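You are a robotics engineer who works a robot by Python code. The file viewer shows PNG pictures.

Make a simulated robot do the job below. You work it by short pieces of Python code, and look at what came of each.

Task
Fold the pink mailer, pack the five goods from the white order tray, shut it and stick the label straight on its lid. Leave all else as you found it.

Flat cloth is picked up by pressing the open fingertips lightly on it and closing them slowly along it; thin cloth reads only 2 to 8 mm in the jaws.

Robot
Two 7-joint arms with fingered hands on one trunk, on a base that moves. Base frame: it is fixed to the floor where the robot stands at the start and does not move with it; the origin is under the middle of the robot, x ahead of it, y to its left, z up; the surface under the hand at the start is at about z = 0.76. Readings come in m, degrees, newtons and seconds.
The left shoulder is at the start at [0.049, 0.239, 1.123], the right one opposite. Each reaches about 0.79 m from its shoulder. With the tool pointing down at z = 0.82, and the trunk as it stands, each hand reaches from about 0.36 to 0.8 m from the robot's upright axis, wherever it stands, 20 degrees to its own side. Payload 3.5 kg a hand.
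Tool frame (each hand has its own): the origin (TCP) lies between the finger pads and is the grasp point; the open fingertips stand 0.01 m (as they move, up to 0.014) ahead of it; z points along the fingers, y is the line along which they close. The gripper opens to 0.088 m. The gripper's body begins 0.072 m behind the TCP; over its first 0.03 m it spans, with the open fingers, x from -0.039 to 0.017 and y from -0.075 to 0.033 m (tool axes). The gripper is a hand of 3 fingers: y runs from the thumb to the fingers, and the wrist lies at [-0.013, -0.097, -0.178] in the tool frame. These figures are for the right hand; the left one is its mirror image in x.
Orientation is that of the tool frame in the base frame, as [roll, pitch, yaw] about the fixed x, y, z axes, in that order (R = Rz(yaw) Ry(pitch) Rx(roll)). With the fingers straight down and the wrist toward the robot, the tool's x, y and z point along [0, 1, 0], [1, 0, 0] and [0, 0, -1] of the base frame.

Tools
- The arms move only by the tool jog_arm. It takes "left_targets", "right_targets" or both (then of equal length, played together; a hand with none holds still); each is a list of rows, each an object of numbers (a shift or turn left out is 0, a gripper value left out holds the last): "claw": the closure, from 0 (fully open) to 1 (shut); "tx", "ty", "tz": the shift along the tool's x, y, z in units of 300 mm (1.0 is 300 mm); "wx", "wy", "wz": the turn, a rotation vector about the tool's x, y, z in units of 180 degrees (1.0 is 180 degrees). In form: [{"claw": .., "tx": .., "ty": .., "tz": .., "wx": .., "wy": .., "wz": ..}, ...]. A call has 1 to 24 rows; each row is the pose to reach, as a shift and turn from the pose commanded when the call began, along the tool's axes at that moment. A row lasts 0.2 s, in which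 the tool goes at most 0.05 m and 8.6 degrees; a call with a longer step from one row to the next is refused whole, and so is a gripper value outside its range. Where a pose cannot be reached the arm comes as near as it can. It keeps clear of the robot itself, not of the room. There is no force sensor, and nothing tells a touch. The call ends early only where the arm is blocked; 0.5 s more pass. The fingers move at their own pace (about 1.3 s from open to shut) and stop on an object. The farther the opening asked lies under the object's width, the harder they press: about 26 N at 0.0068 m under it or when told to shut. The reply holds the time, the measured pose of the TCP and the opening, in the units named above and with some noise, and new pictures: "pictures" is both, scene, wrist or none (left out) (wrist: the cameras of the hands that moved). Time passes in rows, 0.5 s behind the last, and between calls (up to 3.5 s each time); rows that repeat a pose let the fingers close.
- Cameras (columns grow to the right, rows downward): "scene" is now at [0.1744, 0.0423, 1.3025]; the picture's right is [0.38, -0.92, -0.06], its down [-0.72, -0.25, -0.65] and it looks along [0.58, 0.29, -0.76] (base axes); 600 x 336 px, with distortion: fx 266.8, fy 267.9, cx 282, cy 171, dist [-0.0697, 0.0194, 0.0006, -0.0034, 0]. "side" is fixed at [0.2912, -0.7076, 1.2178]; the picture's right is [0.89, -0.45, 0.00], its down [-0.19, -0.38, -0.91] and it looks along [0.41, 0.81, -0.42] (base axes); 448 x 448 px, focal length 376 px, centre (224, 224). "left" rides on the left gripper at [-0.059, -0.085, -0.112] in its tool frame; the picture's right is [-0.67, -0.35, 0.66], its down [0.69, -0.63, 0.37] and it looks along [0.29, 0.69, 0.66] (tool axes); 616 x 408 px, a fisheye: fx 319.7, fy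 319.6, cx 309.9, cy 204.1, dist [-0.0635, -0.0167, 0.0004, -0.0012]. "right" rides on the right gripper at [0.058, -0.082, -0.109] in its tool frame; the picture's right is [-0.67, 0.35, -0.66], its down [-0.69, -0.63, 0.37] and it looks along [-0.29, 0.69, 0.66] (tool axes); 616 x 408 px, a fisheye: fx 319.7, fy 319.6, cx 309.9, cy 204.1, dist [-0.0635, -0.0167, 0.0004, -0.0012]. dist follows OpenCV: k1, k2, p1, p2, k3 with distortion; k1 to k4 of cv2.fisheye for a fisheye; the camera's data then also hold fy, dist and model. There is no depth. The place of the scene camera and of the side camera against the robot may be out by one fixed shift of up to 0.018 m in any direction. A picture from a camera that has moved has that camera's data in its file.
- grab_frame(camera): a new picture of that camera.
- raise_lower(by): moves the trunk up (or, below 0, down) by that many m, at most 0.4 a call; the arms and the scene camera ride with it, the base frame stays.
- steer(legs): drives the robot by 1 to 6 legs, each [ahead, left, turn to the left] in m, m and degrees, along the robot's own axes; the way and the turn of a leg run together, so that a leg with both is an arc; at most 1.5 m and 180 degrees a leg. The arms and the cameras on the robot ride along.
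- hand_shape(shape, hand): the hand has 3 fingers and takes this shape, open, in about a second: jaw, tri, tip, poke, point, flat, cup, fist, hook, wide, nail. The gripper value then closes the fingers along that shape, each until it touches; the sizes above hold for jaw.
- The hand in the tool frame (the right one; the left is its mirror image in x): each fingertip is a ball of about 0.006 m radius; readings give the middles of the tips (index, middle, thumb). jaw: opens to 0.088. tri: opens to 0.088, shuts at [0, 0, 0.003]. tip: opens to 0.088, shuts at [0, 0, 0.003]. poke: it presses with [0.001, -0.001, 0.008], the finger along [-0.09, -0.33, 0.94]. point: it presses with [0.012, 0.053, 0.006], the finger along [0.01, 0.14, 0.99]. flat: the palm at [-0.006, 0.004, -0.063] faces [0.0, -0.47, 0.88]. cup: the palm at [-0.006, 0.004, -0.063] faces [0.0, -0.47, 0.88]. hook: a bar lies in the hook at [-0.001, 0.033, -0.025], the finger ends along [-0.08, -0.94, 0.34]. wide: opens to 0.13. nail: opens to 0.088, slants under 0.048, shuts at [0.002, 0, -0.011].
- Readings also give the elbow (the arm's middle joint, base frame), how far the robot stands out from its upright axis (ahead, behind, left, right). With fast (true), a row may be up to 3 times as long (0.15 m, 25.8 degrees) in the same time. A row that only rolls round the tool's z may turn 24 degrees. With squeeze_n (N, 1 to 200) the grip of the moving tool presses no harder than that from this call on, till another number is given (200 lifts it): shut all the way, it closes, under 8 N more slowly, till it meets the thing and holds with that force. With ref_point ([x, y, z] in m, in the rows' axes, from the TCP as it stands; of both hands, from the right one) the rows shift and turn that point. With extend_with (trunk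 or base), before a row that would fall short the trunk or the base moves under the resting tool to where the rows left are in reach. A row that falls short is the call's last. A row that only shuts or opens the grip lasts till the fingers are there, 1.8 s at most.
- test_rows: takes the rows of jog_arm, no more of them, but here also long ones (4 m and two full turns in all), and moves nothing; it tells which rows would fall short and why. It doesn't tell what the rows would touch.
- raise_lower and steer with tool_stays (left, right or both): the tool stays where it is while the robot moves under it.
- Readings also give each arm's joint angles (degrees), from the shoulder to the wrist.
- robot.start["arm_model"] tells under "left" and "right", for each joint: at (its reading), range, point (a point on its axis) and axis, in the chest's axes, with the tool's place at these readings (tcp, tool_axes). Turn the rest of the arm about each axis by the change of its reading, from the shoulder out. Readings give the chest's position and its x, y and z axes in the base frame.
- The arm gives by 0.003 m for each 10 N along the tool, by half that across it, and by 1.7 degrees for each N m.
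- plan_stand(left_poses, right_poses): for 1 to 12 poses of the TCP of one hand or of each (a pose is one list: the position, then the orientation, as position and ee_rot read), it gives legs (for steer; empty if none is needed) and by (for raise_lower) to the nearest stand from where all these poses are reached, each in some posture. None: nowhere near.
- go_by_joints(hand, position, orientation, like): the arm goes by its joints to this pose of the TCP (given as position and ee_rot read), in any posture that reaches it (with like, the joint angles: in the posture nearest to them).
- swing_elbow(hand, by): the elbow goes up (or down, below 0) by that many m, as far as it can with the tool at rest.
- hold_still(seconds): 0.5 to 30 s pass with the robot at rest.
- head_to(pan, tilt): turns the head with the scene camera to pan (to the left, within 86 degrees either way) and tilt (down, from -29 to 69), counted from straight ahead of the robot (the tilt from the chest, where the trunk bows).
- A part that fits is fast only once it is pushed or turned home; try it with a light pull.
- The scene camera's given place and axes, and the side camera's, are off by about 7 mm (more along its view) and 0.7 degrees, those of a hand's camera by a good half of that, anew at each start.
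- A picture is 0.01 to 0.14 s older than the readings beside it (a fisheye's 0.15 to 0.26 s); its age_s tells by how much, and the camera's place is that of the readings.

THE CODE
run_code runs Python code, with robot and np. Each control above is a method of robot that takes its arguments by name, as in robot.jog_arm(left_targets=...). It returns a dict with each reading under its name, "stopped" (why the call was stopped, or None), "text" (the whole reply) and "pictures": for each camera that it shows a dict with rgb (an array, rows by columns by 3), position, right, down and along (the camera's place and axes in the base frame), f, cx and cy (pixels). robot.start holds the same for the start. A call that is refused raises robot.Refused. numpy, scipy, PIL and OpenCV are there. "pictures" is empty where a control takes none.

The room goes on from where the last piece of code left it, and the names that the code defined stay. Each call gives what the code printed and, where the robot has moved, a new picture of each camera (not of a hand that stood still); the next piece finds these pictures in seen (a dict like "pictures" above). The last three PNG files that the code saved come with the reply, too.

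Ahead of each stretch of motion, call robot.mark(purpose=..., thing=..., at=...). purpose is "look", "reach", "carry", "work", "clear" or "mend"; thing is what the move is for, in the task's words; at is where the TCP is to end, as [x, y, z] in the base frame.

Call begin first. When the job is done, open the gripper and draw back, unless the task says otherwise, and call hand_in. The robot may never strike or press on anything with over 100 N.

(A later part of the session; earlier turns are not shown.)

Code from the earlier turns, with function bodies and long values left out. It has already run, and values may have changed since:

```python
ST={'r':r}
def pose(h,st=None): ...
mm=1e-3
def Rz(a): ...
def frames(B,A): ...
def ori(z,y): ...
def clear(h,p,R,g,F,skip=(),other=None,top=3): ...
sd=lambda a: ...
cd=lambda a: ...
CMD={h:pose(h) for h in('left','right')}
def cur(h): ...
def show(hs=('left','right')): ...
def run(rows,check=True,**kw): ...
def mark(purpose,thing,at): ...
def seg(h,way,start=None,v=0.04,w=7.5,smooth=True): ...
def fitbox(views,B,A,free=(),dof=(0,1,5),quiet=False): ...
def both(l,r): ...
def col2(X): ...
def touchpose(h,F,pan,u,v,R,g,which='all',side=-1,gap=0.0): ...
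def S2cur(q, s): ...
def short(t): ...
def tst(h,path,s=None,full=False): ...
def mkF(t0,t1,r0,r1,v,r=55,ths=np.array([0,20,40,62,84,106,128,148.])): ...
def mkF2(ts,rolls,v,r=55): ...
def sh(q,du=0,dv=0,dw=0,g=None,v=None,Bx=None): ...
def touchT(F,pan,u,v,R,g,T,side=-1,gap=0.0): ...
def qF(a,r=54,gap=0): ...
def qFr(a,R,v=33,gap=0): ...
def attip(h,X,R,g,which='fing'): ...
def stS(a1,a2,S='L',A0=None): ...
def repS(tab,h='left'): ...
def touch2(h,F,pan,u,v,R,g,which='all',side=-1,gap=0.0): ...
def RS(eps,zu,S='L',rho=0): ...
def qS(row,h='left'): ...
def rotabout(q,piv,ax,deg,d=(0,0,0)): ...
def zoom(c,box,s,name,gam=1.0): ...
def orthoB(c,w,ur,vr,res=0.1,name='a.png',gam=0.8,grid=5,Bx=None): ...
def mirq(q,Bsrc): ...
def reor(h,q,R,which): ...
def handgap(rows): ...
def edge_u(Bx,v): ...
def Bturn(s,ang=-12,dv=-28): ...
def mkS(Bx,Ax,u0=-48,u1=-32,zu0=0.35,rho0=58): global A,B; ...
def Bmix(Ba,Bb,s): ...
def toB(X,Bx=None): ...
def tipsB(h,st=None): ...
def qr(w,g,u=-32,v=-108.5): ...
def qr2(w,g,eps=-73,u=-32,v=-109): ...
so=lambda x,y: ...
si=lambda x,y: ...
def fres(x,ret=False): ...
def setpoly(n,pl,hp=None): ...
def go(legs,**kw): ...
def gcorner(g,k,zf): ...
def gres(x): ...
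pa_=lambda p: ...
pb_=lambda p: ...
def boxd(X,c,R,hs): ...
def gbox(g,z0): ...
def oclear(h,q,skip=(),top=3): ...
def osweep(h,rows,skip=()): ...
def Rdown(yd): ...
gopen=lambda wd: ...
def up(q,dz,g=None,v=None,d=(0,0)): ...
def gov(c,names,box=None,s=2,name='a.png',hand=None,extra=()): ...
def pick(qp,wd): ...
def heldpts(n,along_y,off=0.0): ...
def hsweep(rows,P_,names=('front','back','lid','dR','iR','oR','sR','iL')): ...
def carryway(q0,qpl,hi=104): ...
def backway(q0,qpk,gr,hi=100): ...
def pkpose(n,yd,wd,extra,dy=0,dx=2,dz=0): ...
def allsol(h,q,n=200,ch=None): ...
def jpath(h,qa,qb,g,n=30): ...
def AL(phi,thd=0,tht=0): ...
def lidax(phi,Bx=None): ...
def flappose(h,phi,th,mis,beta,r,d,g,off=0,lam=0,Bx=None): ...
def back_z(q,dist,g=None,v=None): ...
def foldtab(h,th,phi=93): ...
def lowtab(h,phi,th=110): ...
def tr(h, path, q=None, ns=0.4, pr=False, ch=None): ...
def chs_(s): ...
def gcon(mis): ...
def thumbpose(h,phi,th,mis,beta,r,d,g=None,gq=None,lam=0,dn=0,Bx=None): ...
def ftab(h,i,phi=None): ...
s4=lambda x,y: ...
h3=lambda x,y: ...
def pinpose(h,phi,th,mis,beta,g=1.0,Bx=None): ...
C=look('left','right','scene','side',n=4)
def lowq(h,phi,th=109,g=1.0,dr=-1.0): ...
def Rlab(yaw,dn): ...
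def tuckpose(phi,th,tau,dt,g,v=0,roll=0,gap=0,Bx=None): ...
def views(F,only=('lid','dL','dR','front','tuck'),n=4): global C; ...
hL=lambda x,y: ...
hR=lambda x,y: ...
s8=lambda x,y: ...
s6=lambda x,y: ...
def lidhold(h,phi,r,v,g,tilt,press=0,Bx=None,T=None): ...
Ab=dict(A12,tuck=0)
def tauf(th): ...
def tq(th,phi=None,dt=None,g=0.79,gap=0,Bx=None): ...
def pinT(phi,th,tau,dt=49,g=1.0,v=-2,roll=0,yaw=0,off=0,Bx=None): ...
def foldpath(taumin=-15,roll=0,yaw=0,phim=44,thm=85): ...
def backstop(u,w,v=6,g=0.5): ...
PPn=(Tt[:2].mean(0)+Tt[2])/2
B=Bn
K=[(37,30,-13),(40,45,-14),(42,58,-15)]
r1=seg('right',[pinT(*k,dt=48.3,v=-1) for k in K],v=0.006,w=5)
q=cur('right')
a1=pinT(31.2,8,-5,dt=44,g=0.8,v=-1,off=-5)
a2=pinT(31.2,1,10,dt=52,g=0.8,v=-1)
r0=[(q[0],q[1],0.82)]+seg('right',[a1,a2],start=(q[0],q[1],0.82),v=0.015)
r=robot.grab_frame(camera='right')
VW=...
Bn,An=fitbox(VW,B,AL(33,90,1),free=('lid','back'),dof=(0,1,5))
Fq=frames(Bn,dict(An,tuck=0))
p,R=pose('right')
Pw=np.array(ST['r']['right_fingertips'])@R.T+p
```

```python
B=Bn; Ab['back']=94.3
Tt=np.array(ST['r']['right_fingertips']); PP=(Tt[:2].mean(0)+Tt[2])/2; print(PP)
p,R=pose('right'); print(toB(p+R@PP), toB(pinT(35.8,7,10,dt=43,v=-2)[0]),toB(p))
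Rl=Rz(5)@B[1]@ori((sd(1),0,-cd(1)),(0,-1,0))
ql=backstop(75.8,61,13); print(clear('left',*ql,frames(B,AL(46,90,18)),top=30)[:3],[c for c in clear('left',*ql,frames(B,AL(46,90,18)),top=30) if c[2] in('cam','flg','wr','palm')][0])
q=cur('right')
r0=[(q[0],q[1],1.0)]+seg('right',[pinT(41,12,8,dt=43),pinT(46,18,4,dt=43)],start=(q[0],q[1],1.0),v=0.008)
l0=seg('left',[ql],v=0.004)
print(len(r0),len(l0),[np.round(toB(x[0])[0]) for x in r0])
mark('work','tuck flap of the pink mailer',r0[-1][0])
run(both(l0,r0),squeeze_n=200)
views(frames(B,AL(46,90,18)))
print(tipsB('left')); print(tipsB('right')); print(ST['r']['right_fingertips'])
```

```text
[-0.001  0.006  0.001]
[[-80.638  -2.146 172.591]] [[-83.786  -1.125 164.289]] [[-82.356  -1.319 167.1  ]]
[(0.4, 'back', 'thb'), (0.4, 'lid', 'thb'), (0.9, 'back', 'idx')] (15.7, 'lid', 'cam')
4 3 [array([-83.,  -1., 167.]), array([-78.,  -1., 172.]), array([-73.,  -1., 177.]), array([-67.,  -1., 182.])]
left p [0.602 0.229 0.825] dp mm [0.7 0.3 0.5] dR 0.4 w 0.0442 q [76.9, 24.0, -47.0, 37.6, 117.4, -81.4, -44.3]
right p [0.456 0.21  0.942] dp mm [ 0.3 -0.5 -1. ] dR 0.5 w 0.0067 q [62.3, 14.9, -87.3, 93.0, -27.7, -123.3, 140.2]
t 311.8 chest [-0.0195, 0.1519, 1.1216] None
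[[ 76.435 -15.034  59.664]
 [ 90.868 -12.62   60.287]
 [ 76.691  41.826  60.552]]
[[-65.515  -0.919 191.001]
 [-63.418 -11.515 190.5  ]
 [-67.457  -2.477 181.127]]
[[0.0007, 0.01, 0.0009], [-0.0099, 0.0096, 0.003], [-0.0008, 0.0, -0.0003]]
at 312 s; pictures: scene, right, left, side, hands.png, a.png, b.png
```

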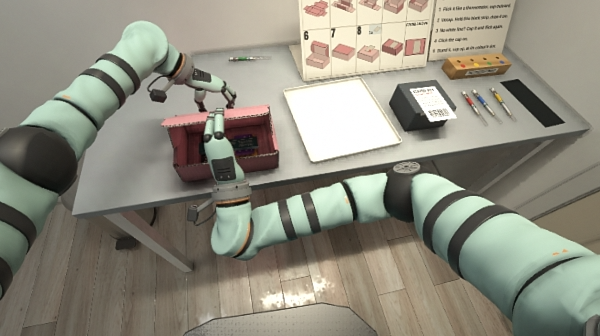

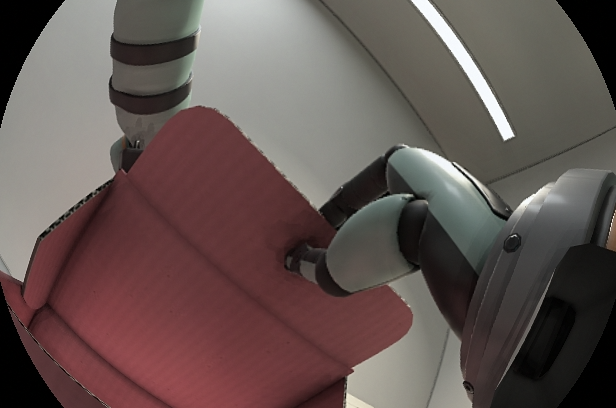

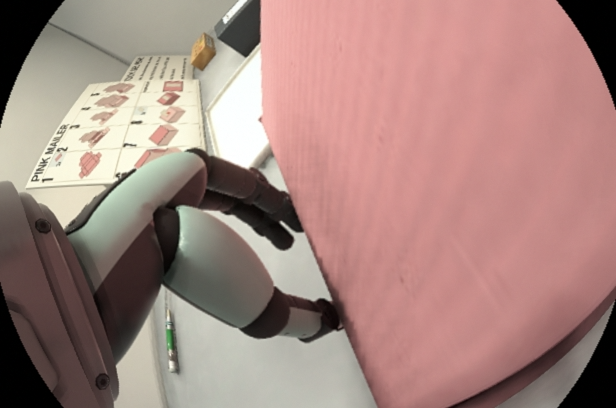

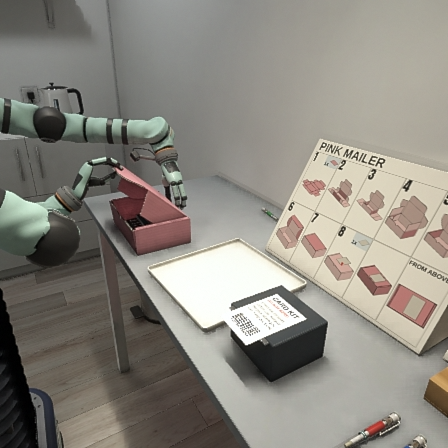

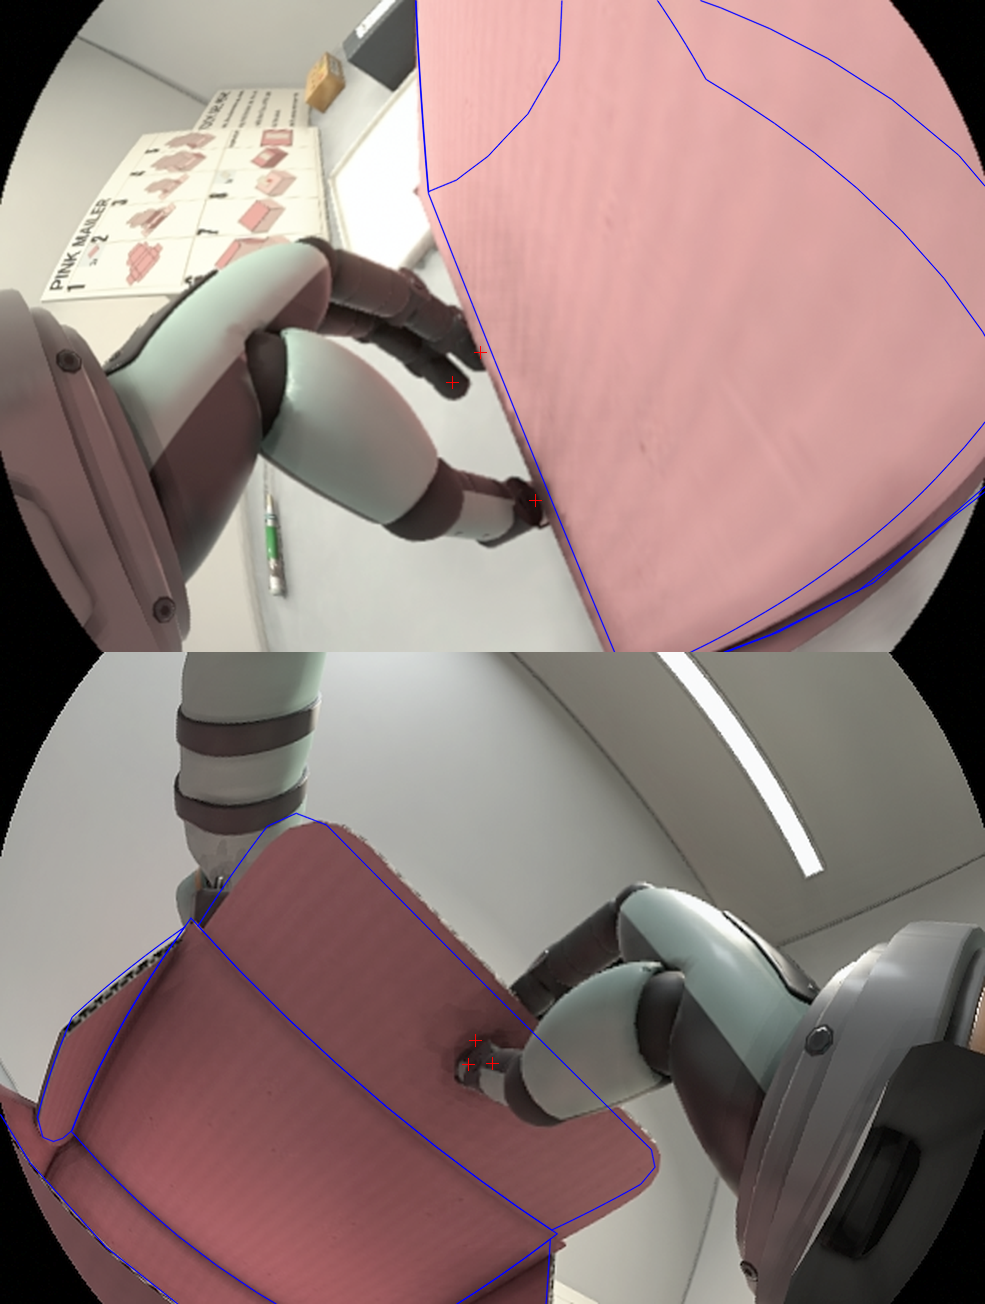

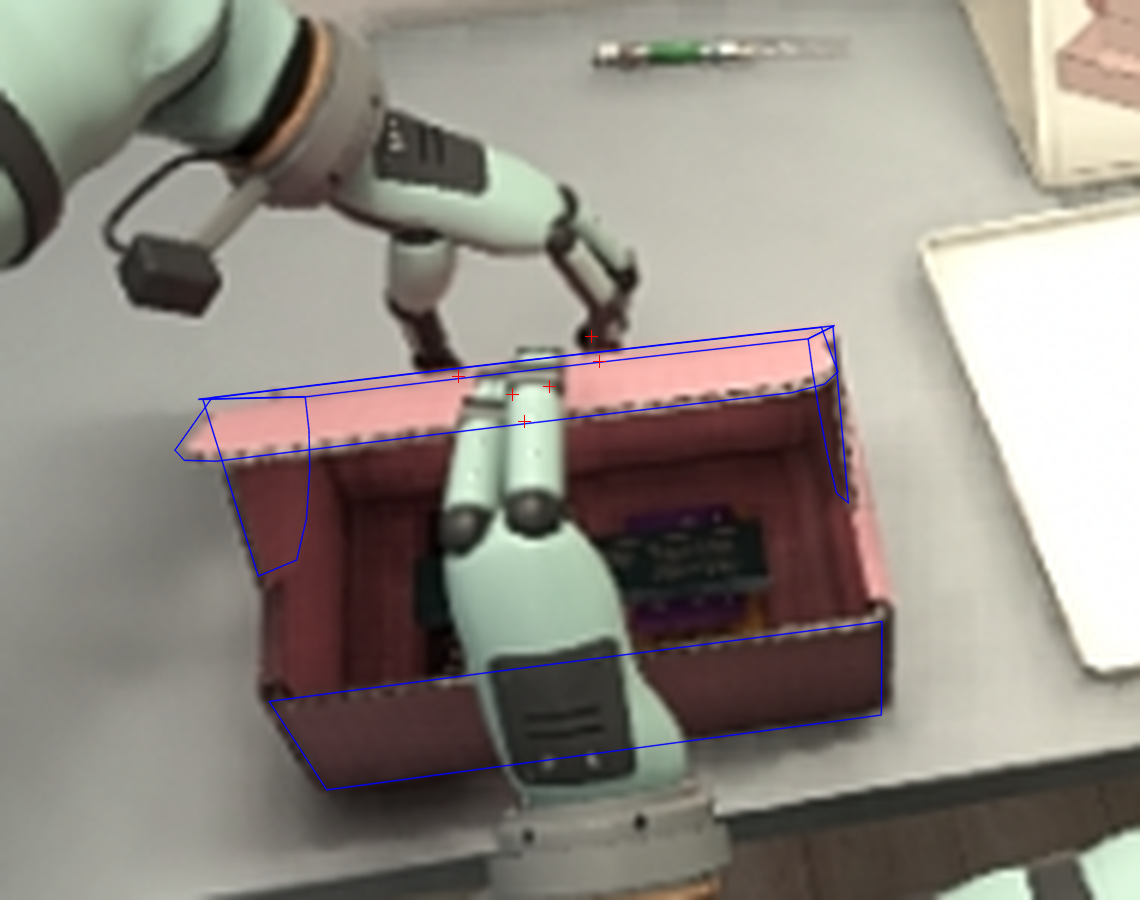

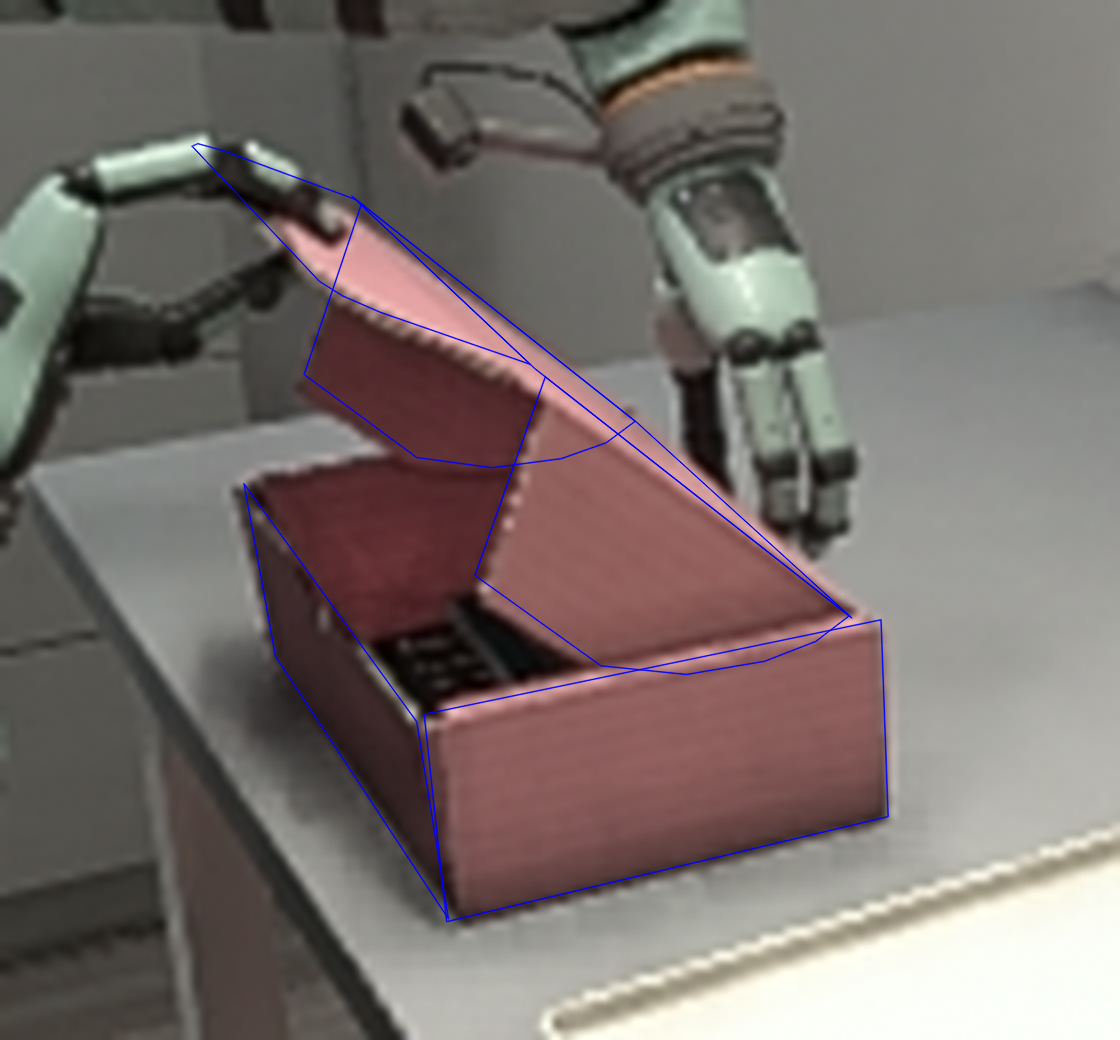

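```python
Tt=np.array(ST['r']['right_fingertips']); PP=(Tt[:2].mean(0)+Tt[2])/2; print(PP)
Ab['back']=93.0
K=[(44,28,-5),(44,45,-12),(43.5,62,-15)]
r1=seg('right',[pinT(*k,dt=41.5,v=-4) for k in K],v=0.005,w=5)
print(len(r1),[np.round(toB(q[0])[0]) for q in [cur('right')]+r1])
mark('work','tuck flap of the pink mailer',r1[-1][0])
run({'right':r1}); show(['left'])
views(frames(B,AL(43.5,90,62)))
print(tipsB('left')); print(tipsB('right')); print(ST['r']['right_fingertips'],ST['r']['left_fingertips'])
```

```text
[-0.003  0.005  0.001]
10 [array([-67.,  -1., 182.]), array([-68.,  -1., 180.]), array([-69.,  -1., 177.]), array([-70.,  -1., 174.]), array([-70.,  -1., 171.]), array([-71.,  -1., 168.]), array([-71.,  -1., 164.]), array([-71.,  -1., 160.]), array([-71.,  -1., 155.]), array([-71.,  -1., 150.]), array([-70.,  -1., 145.])]
right p [0.448 0.21  0.909] dp mm [-5.4 -0.1  2.8] dR 0.8 w 0.0075 q [57.0, 6.7, -89.5, 66.3, -43.5, -131.7, 161.0]
t 314.5 chest [-0.0217, 0.1507, 1.1222] None
left p [0.604 0.229 0.825] dp mm [2.8 0.3 0.4] dR 0.5 w 0.0433 q [77.4, 23.5, -46.9, 36.0, 117.5, -81.4, -45.1]
t 314.5 chest [-0.0217, 0.1507, 1.1222] None
[[ 78.654 -15.097  59.489]
 [ 93.075 -12.633  60.191]
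 [ 81.28   42.105  60.758]]
[[-76.526   4.988 159.191]
 [-75.472 -10.308 160.341]
 [-76.949  -1.326 151.181]]
[[0.0062, 0.011, 0.0019], [-0.0091, 0.0118, 0.0032], [-0.0001, 0.0034, -0.0007]] [[-0.0052, 0.0277, 0.0042], [0.0094, 0.0266, 0.0038], [0.0028, -0.029, 0.0029]]
at 314 s; pictures: scene, right, side, hands.png, a.png, b.png
```

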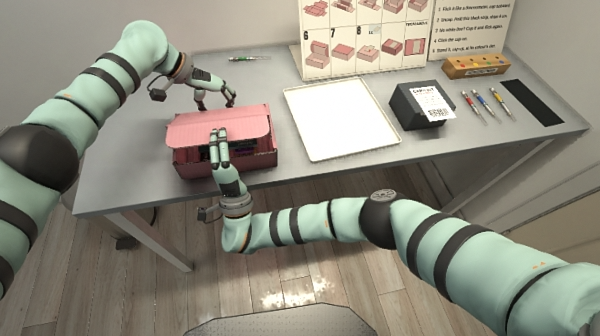

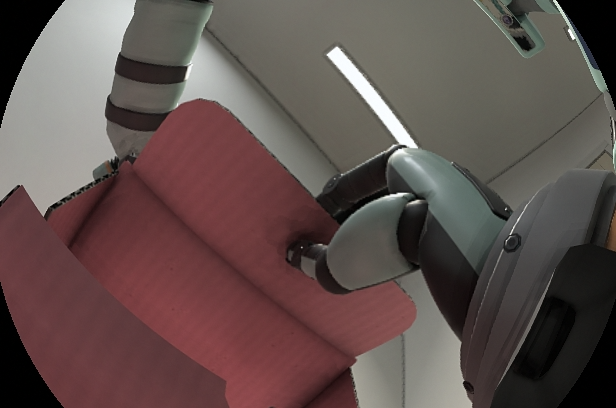

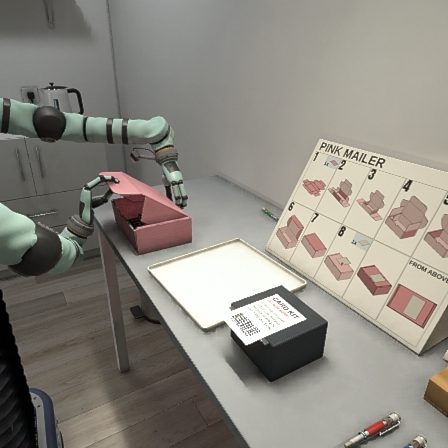

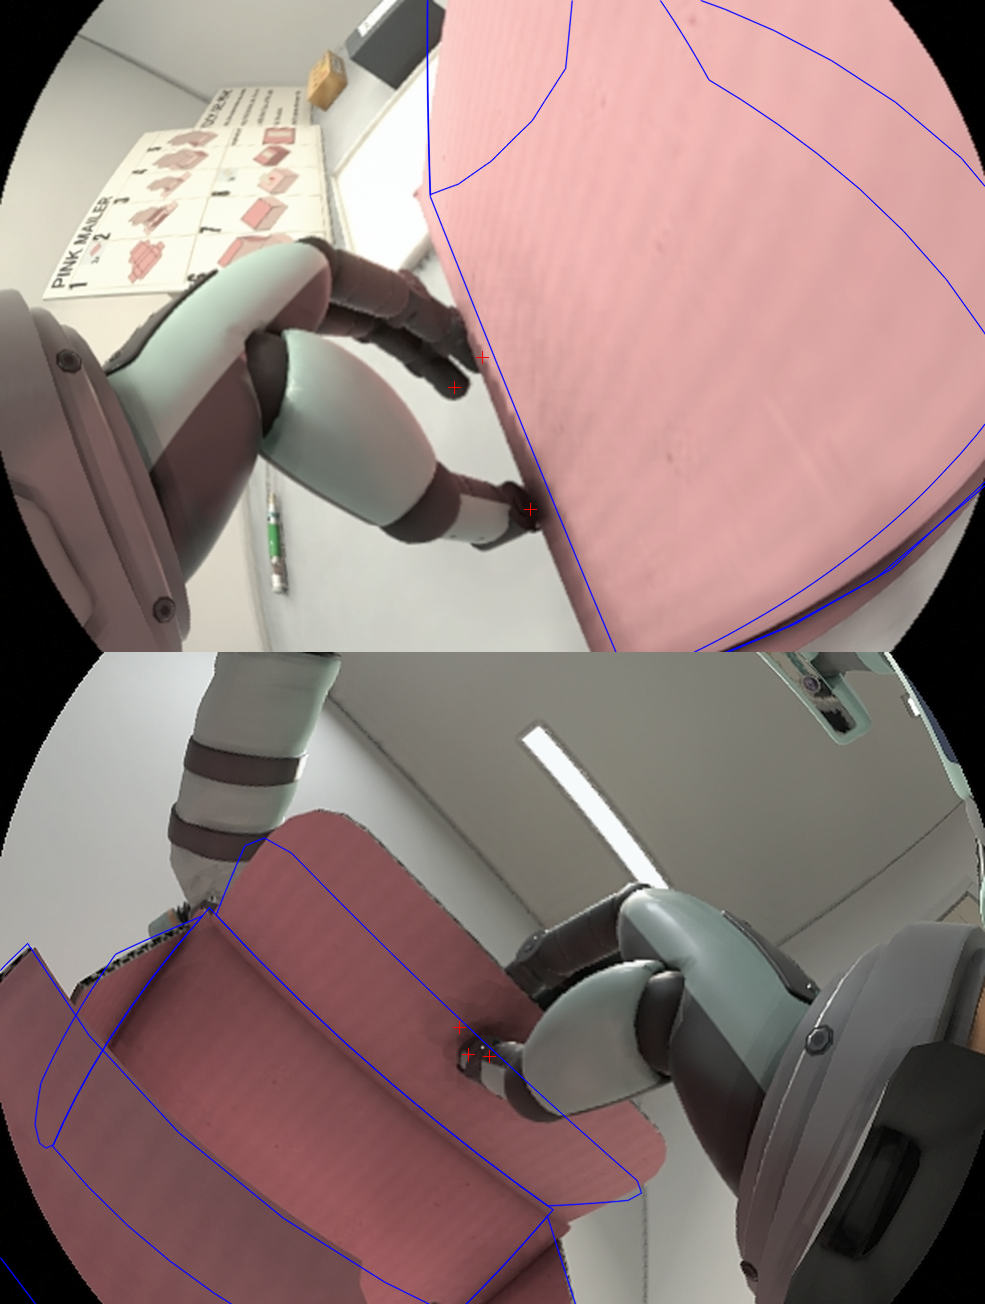

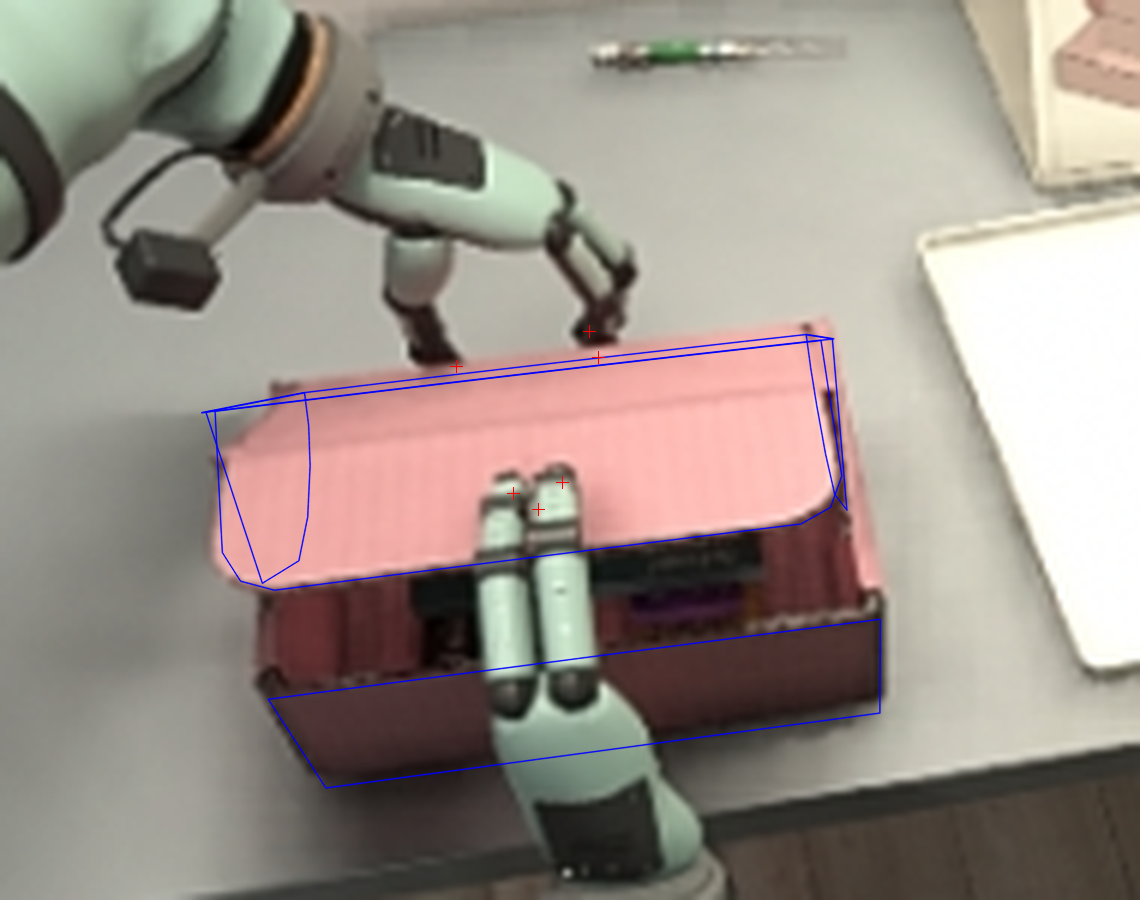

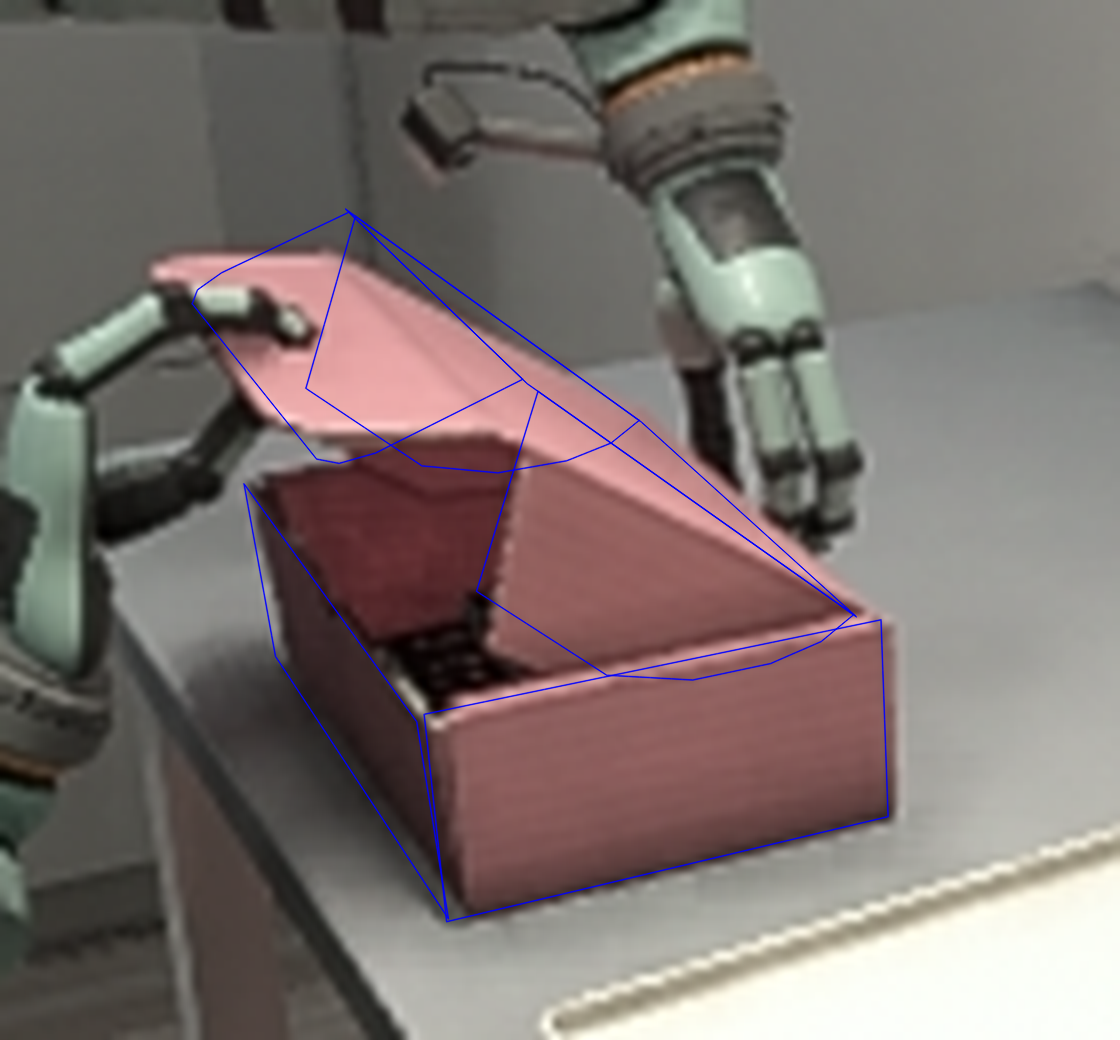

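```python
VW=[(C['right'],{('lid',278.7,100.2):hR(203,905),('lid',278.7,-100.2):hR(569,1229),('front',-140,108):hR(32,948)}),
    (C['side'],{('lid',278.7,-100.2):s8(512,440),('lid',278.7,100.2):s8(333,254),('lid',141.1,-100.2):s8(866,610),('base',-73.3,-109.5):s8(466,914),('base',73.3,-109.5):s8(893,816)}),
    (C['scene'],{('lid',141.1,-100.2):s6(806,325),('lid',278.7,100.2):s6(216,458),('front',-140,-108):s6(880,606),('front',-140,108):s6(264,690)})]
Bn,An=fitbox(VW,B,AL(36,90,35),free=('lid','back'),dof=(0,1,5))
print('phi',180-An['back']-An['lid'])
Fq=frames(Bn,dict(An,tuck=35)); 
p,R=pose('right'); Pw=np.array(ST['r']['right_fingertips'])@R.T+p; print((Pw-Fq['tuck'][0])@Fq['tuck'][1]/mm-[278.7,0,0])
views(Fq,only=('lid','tuck','front'))
```

```text
box [0.524 0.213 0.761] rpy [0.  0.  2.7] {'back': 93.2, 'lid': 50.6, 'ebL': 90.0, 'ebR': 90.0, 'oL': 90.0, 'front': 87.4, 'efL': 90.0, 'efR': 90.0, 'sL': 90.0, 'iL': 90.0, 'oR': 90.0, 'sR': 90.0, 'iR': 90.0, 'dL': 90.0, 'dR': 90.0, 'tuck': 35.0} res [0.4 1.5 0.6 1.2 2.  0.6 1.4 0.5 0.8 1.8 1.2 2.4]
phi 36.2577136769038
[[35.504  7.082 -8.374]
 [34.737 -8.23  -9.542]
 [35.86   0.776 -0.355]]
at 314 s; pictures: hands.png, a.png, b.png
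```

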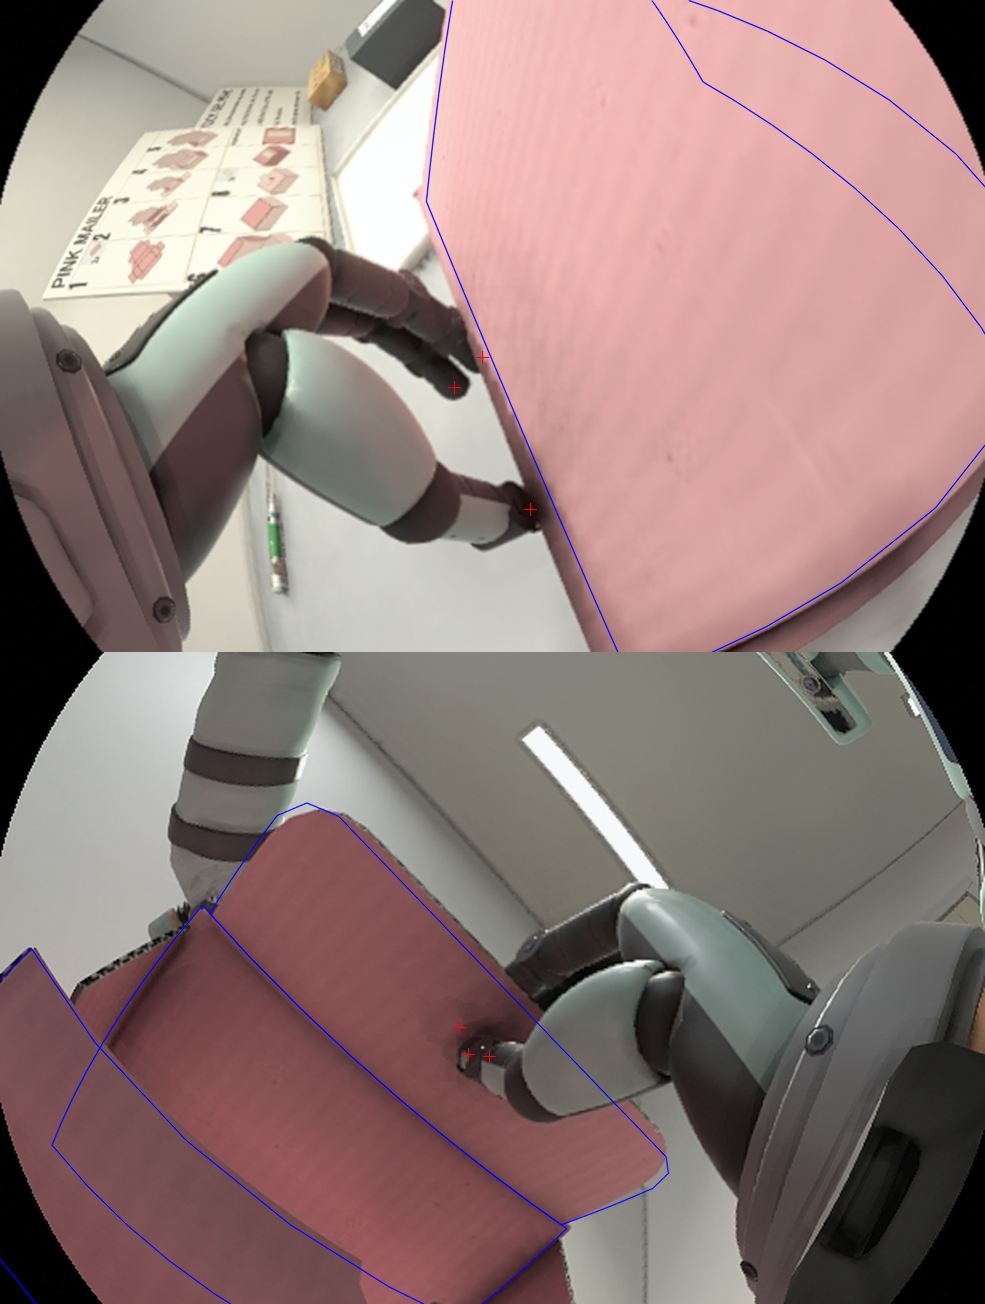

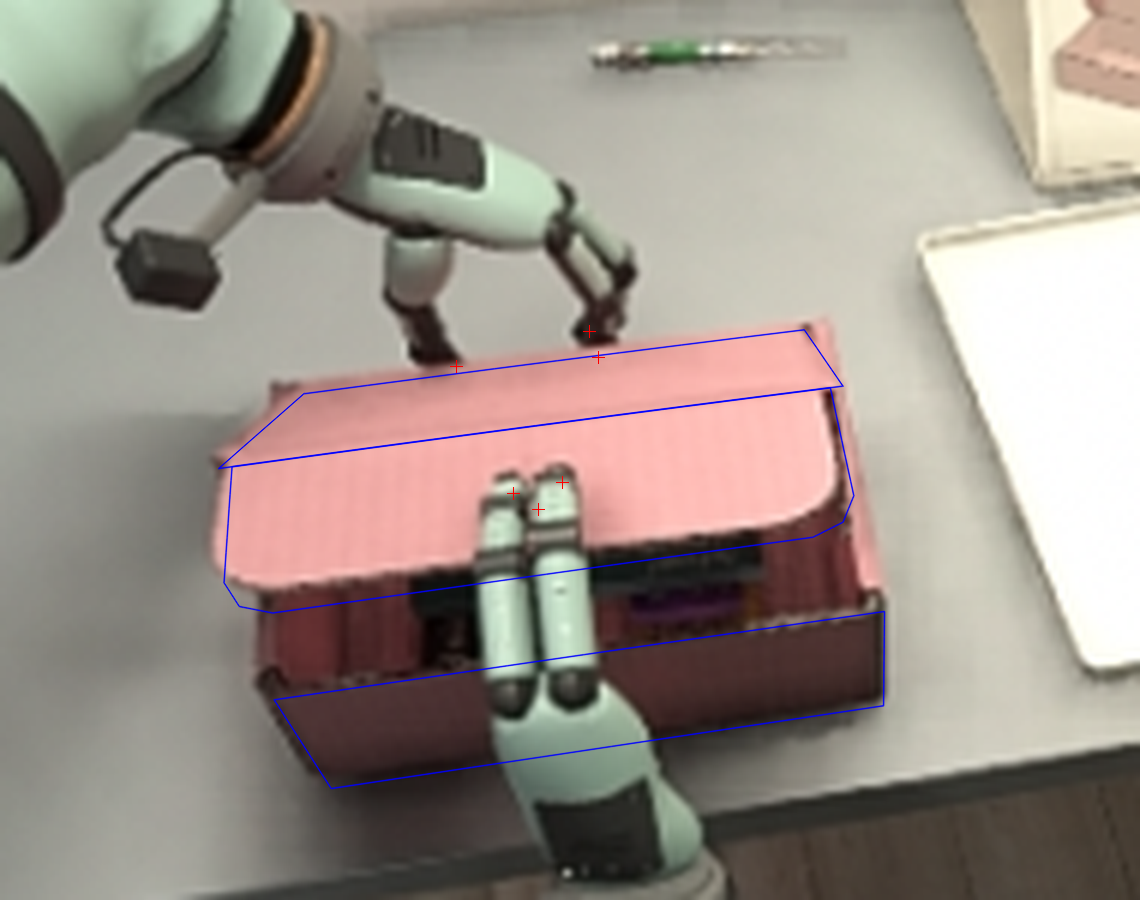

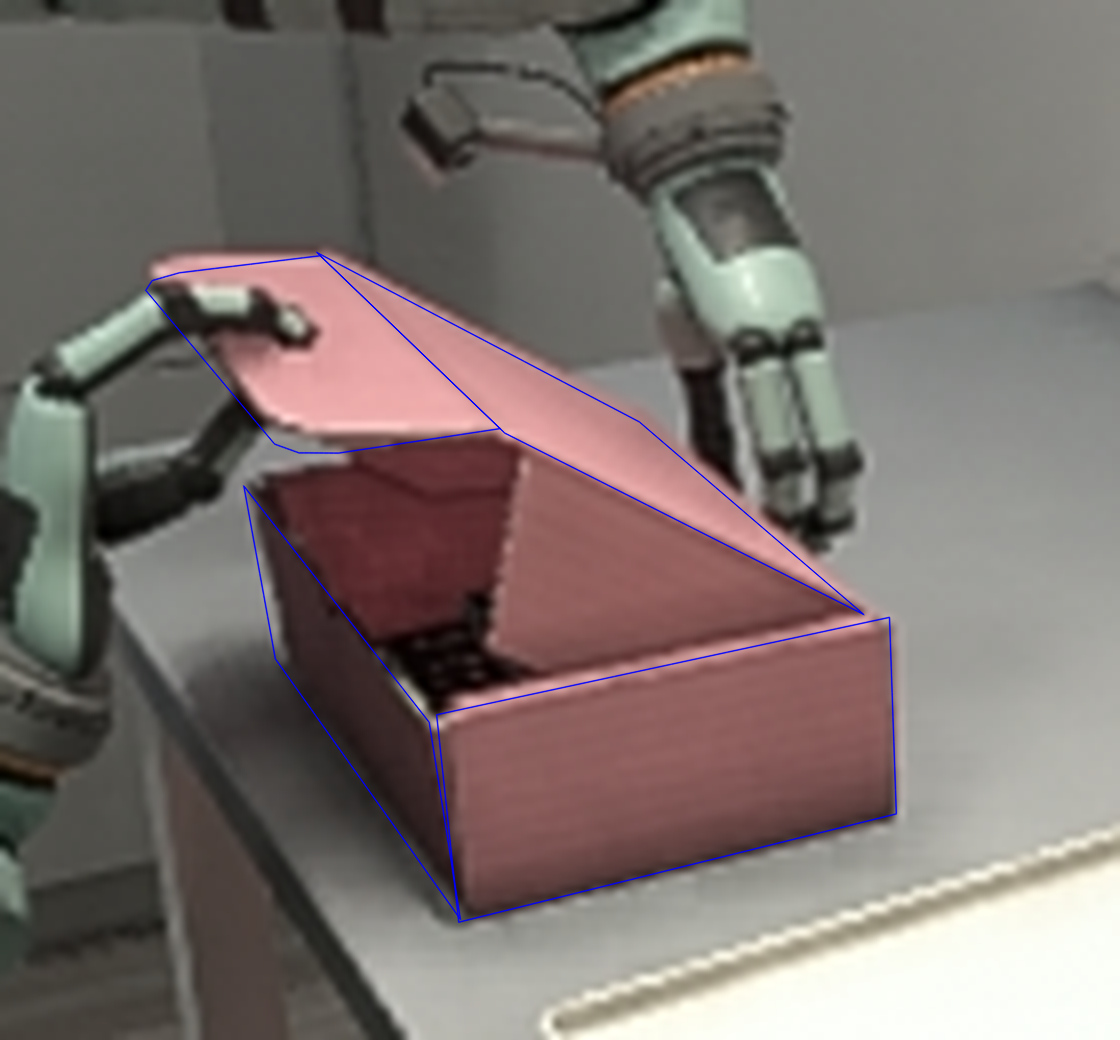

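```python
B=Bn; Ab['back']=93.2
Tt=np.array(ST['r']['right_fingertips']); PP=(Tt[:2].mean(0)+Tt[2])/2; print(PP)
p,R=pose('right'); print('P now',toB(p+R@PP),'model',toB(pinT(36.3,28,-15,dt=35,v=0)[0]+R@PP))
off=CMD['right'][0]-pinT(36.3,28,-15,dt=35,v=0)[0]; print('offset',off/mm)
K=[(37.5,42,-15),(39,55,-15),(40,66,-16)]
W=[pinT(*k,dt=35,v=0) for k in K]; W=[(q[0]+off,q[1],q[2]) for q in W]
r1=seg('right',W,v=0.006,w=5)
print(len(r1),[np.round(toB(q[0])[0]) for q in [cur('right')]+r1])
print(clear('right',*W[-1][:2],0.97,frames(B,AL(40,90,66)),skip=('tuck',)))
mark('work','tuck flap of the pink mailer',r1[-1][0])
run({'right':r1}); show(['left'])
views(frames(B,AL(40,90,66)),only=('lid','tuck','front'))
print(tipsB('left')); print(tipsB('right')); print(ST['r']['right_fingertips'],ST['r']['left_fingertips'])
```

```text
[-0.001  0.007  0.001]
P now [[-77.766   0.101 155.474]] model [[-77.125   0.031 155.157]]
offset [ 4.768  0.132 -2.512]
3 [array([-71.,   1., 145.]), array([-70.,   1., 140.]), array([-66.,   1., 136.]), array([-62.,   1., 132.])]
[(23.4, 'lid', 'idx'), (23.4, 'lid', 'mid'), (28.6, 'table', 'cam')]
right p [0.46  0.21  0.895] dp mm [-1.9 -0.5  2. ] dR 0.7 w 0.0081 q [56.3, 4.7, -88.7, 59.4, -45.1, -130.7, 166.1]
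t 315.6 chest [-0.0183, 0.1508, 1.1217] None
left p [0.604 0.229 0.825] dp mm [3.3 0.6 0. ] dR 0.4 w 0.0436 q [77.4, 23.7, -46.9, 36.4, 117.5, -81.4, -44.8]
t 315.6 chest [-0.0183, 0.1508, 1.1217] None
[[ 76.697 -15.438  60.721]
 [ 92.091 -13.152  59.744]
 [ 78.178  42.246  60.745]]
[[-65.736   1.903 145.898]
 [-64.604  -9.292 146.472]
 [-65.13   -1.534 134.818]]
[[0.0016, 0.0119, 0.0021], [-0.0096, 0.0121, 0.0033], [-0.0018, 0.0011, -0.0005]] [[-0.0061, 0.0277, 0.0025], [0.0094, 0.0266, 0.0038], [-0.0002, -0.0297, 0.0025]]
at 316 s; pictures: scene, right, side, hands.png, a.png, b.png
```

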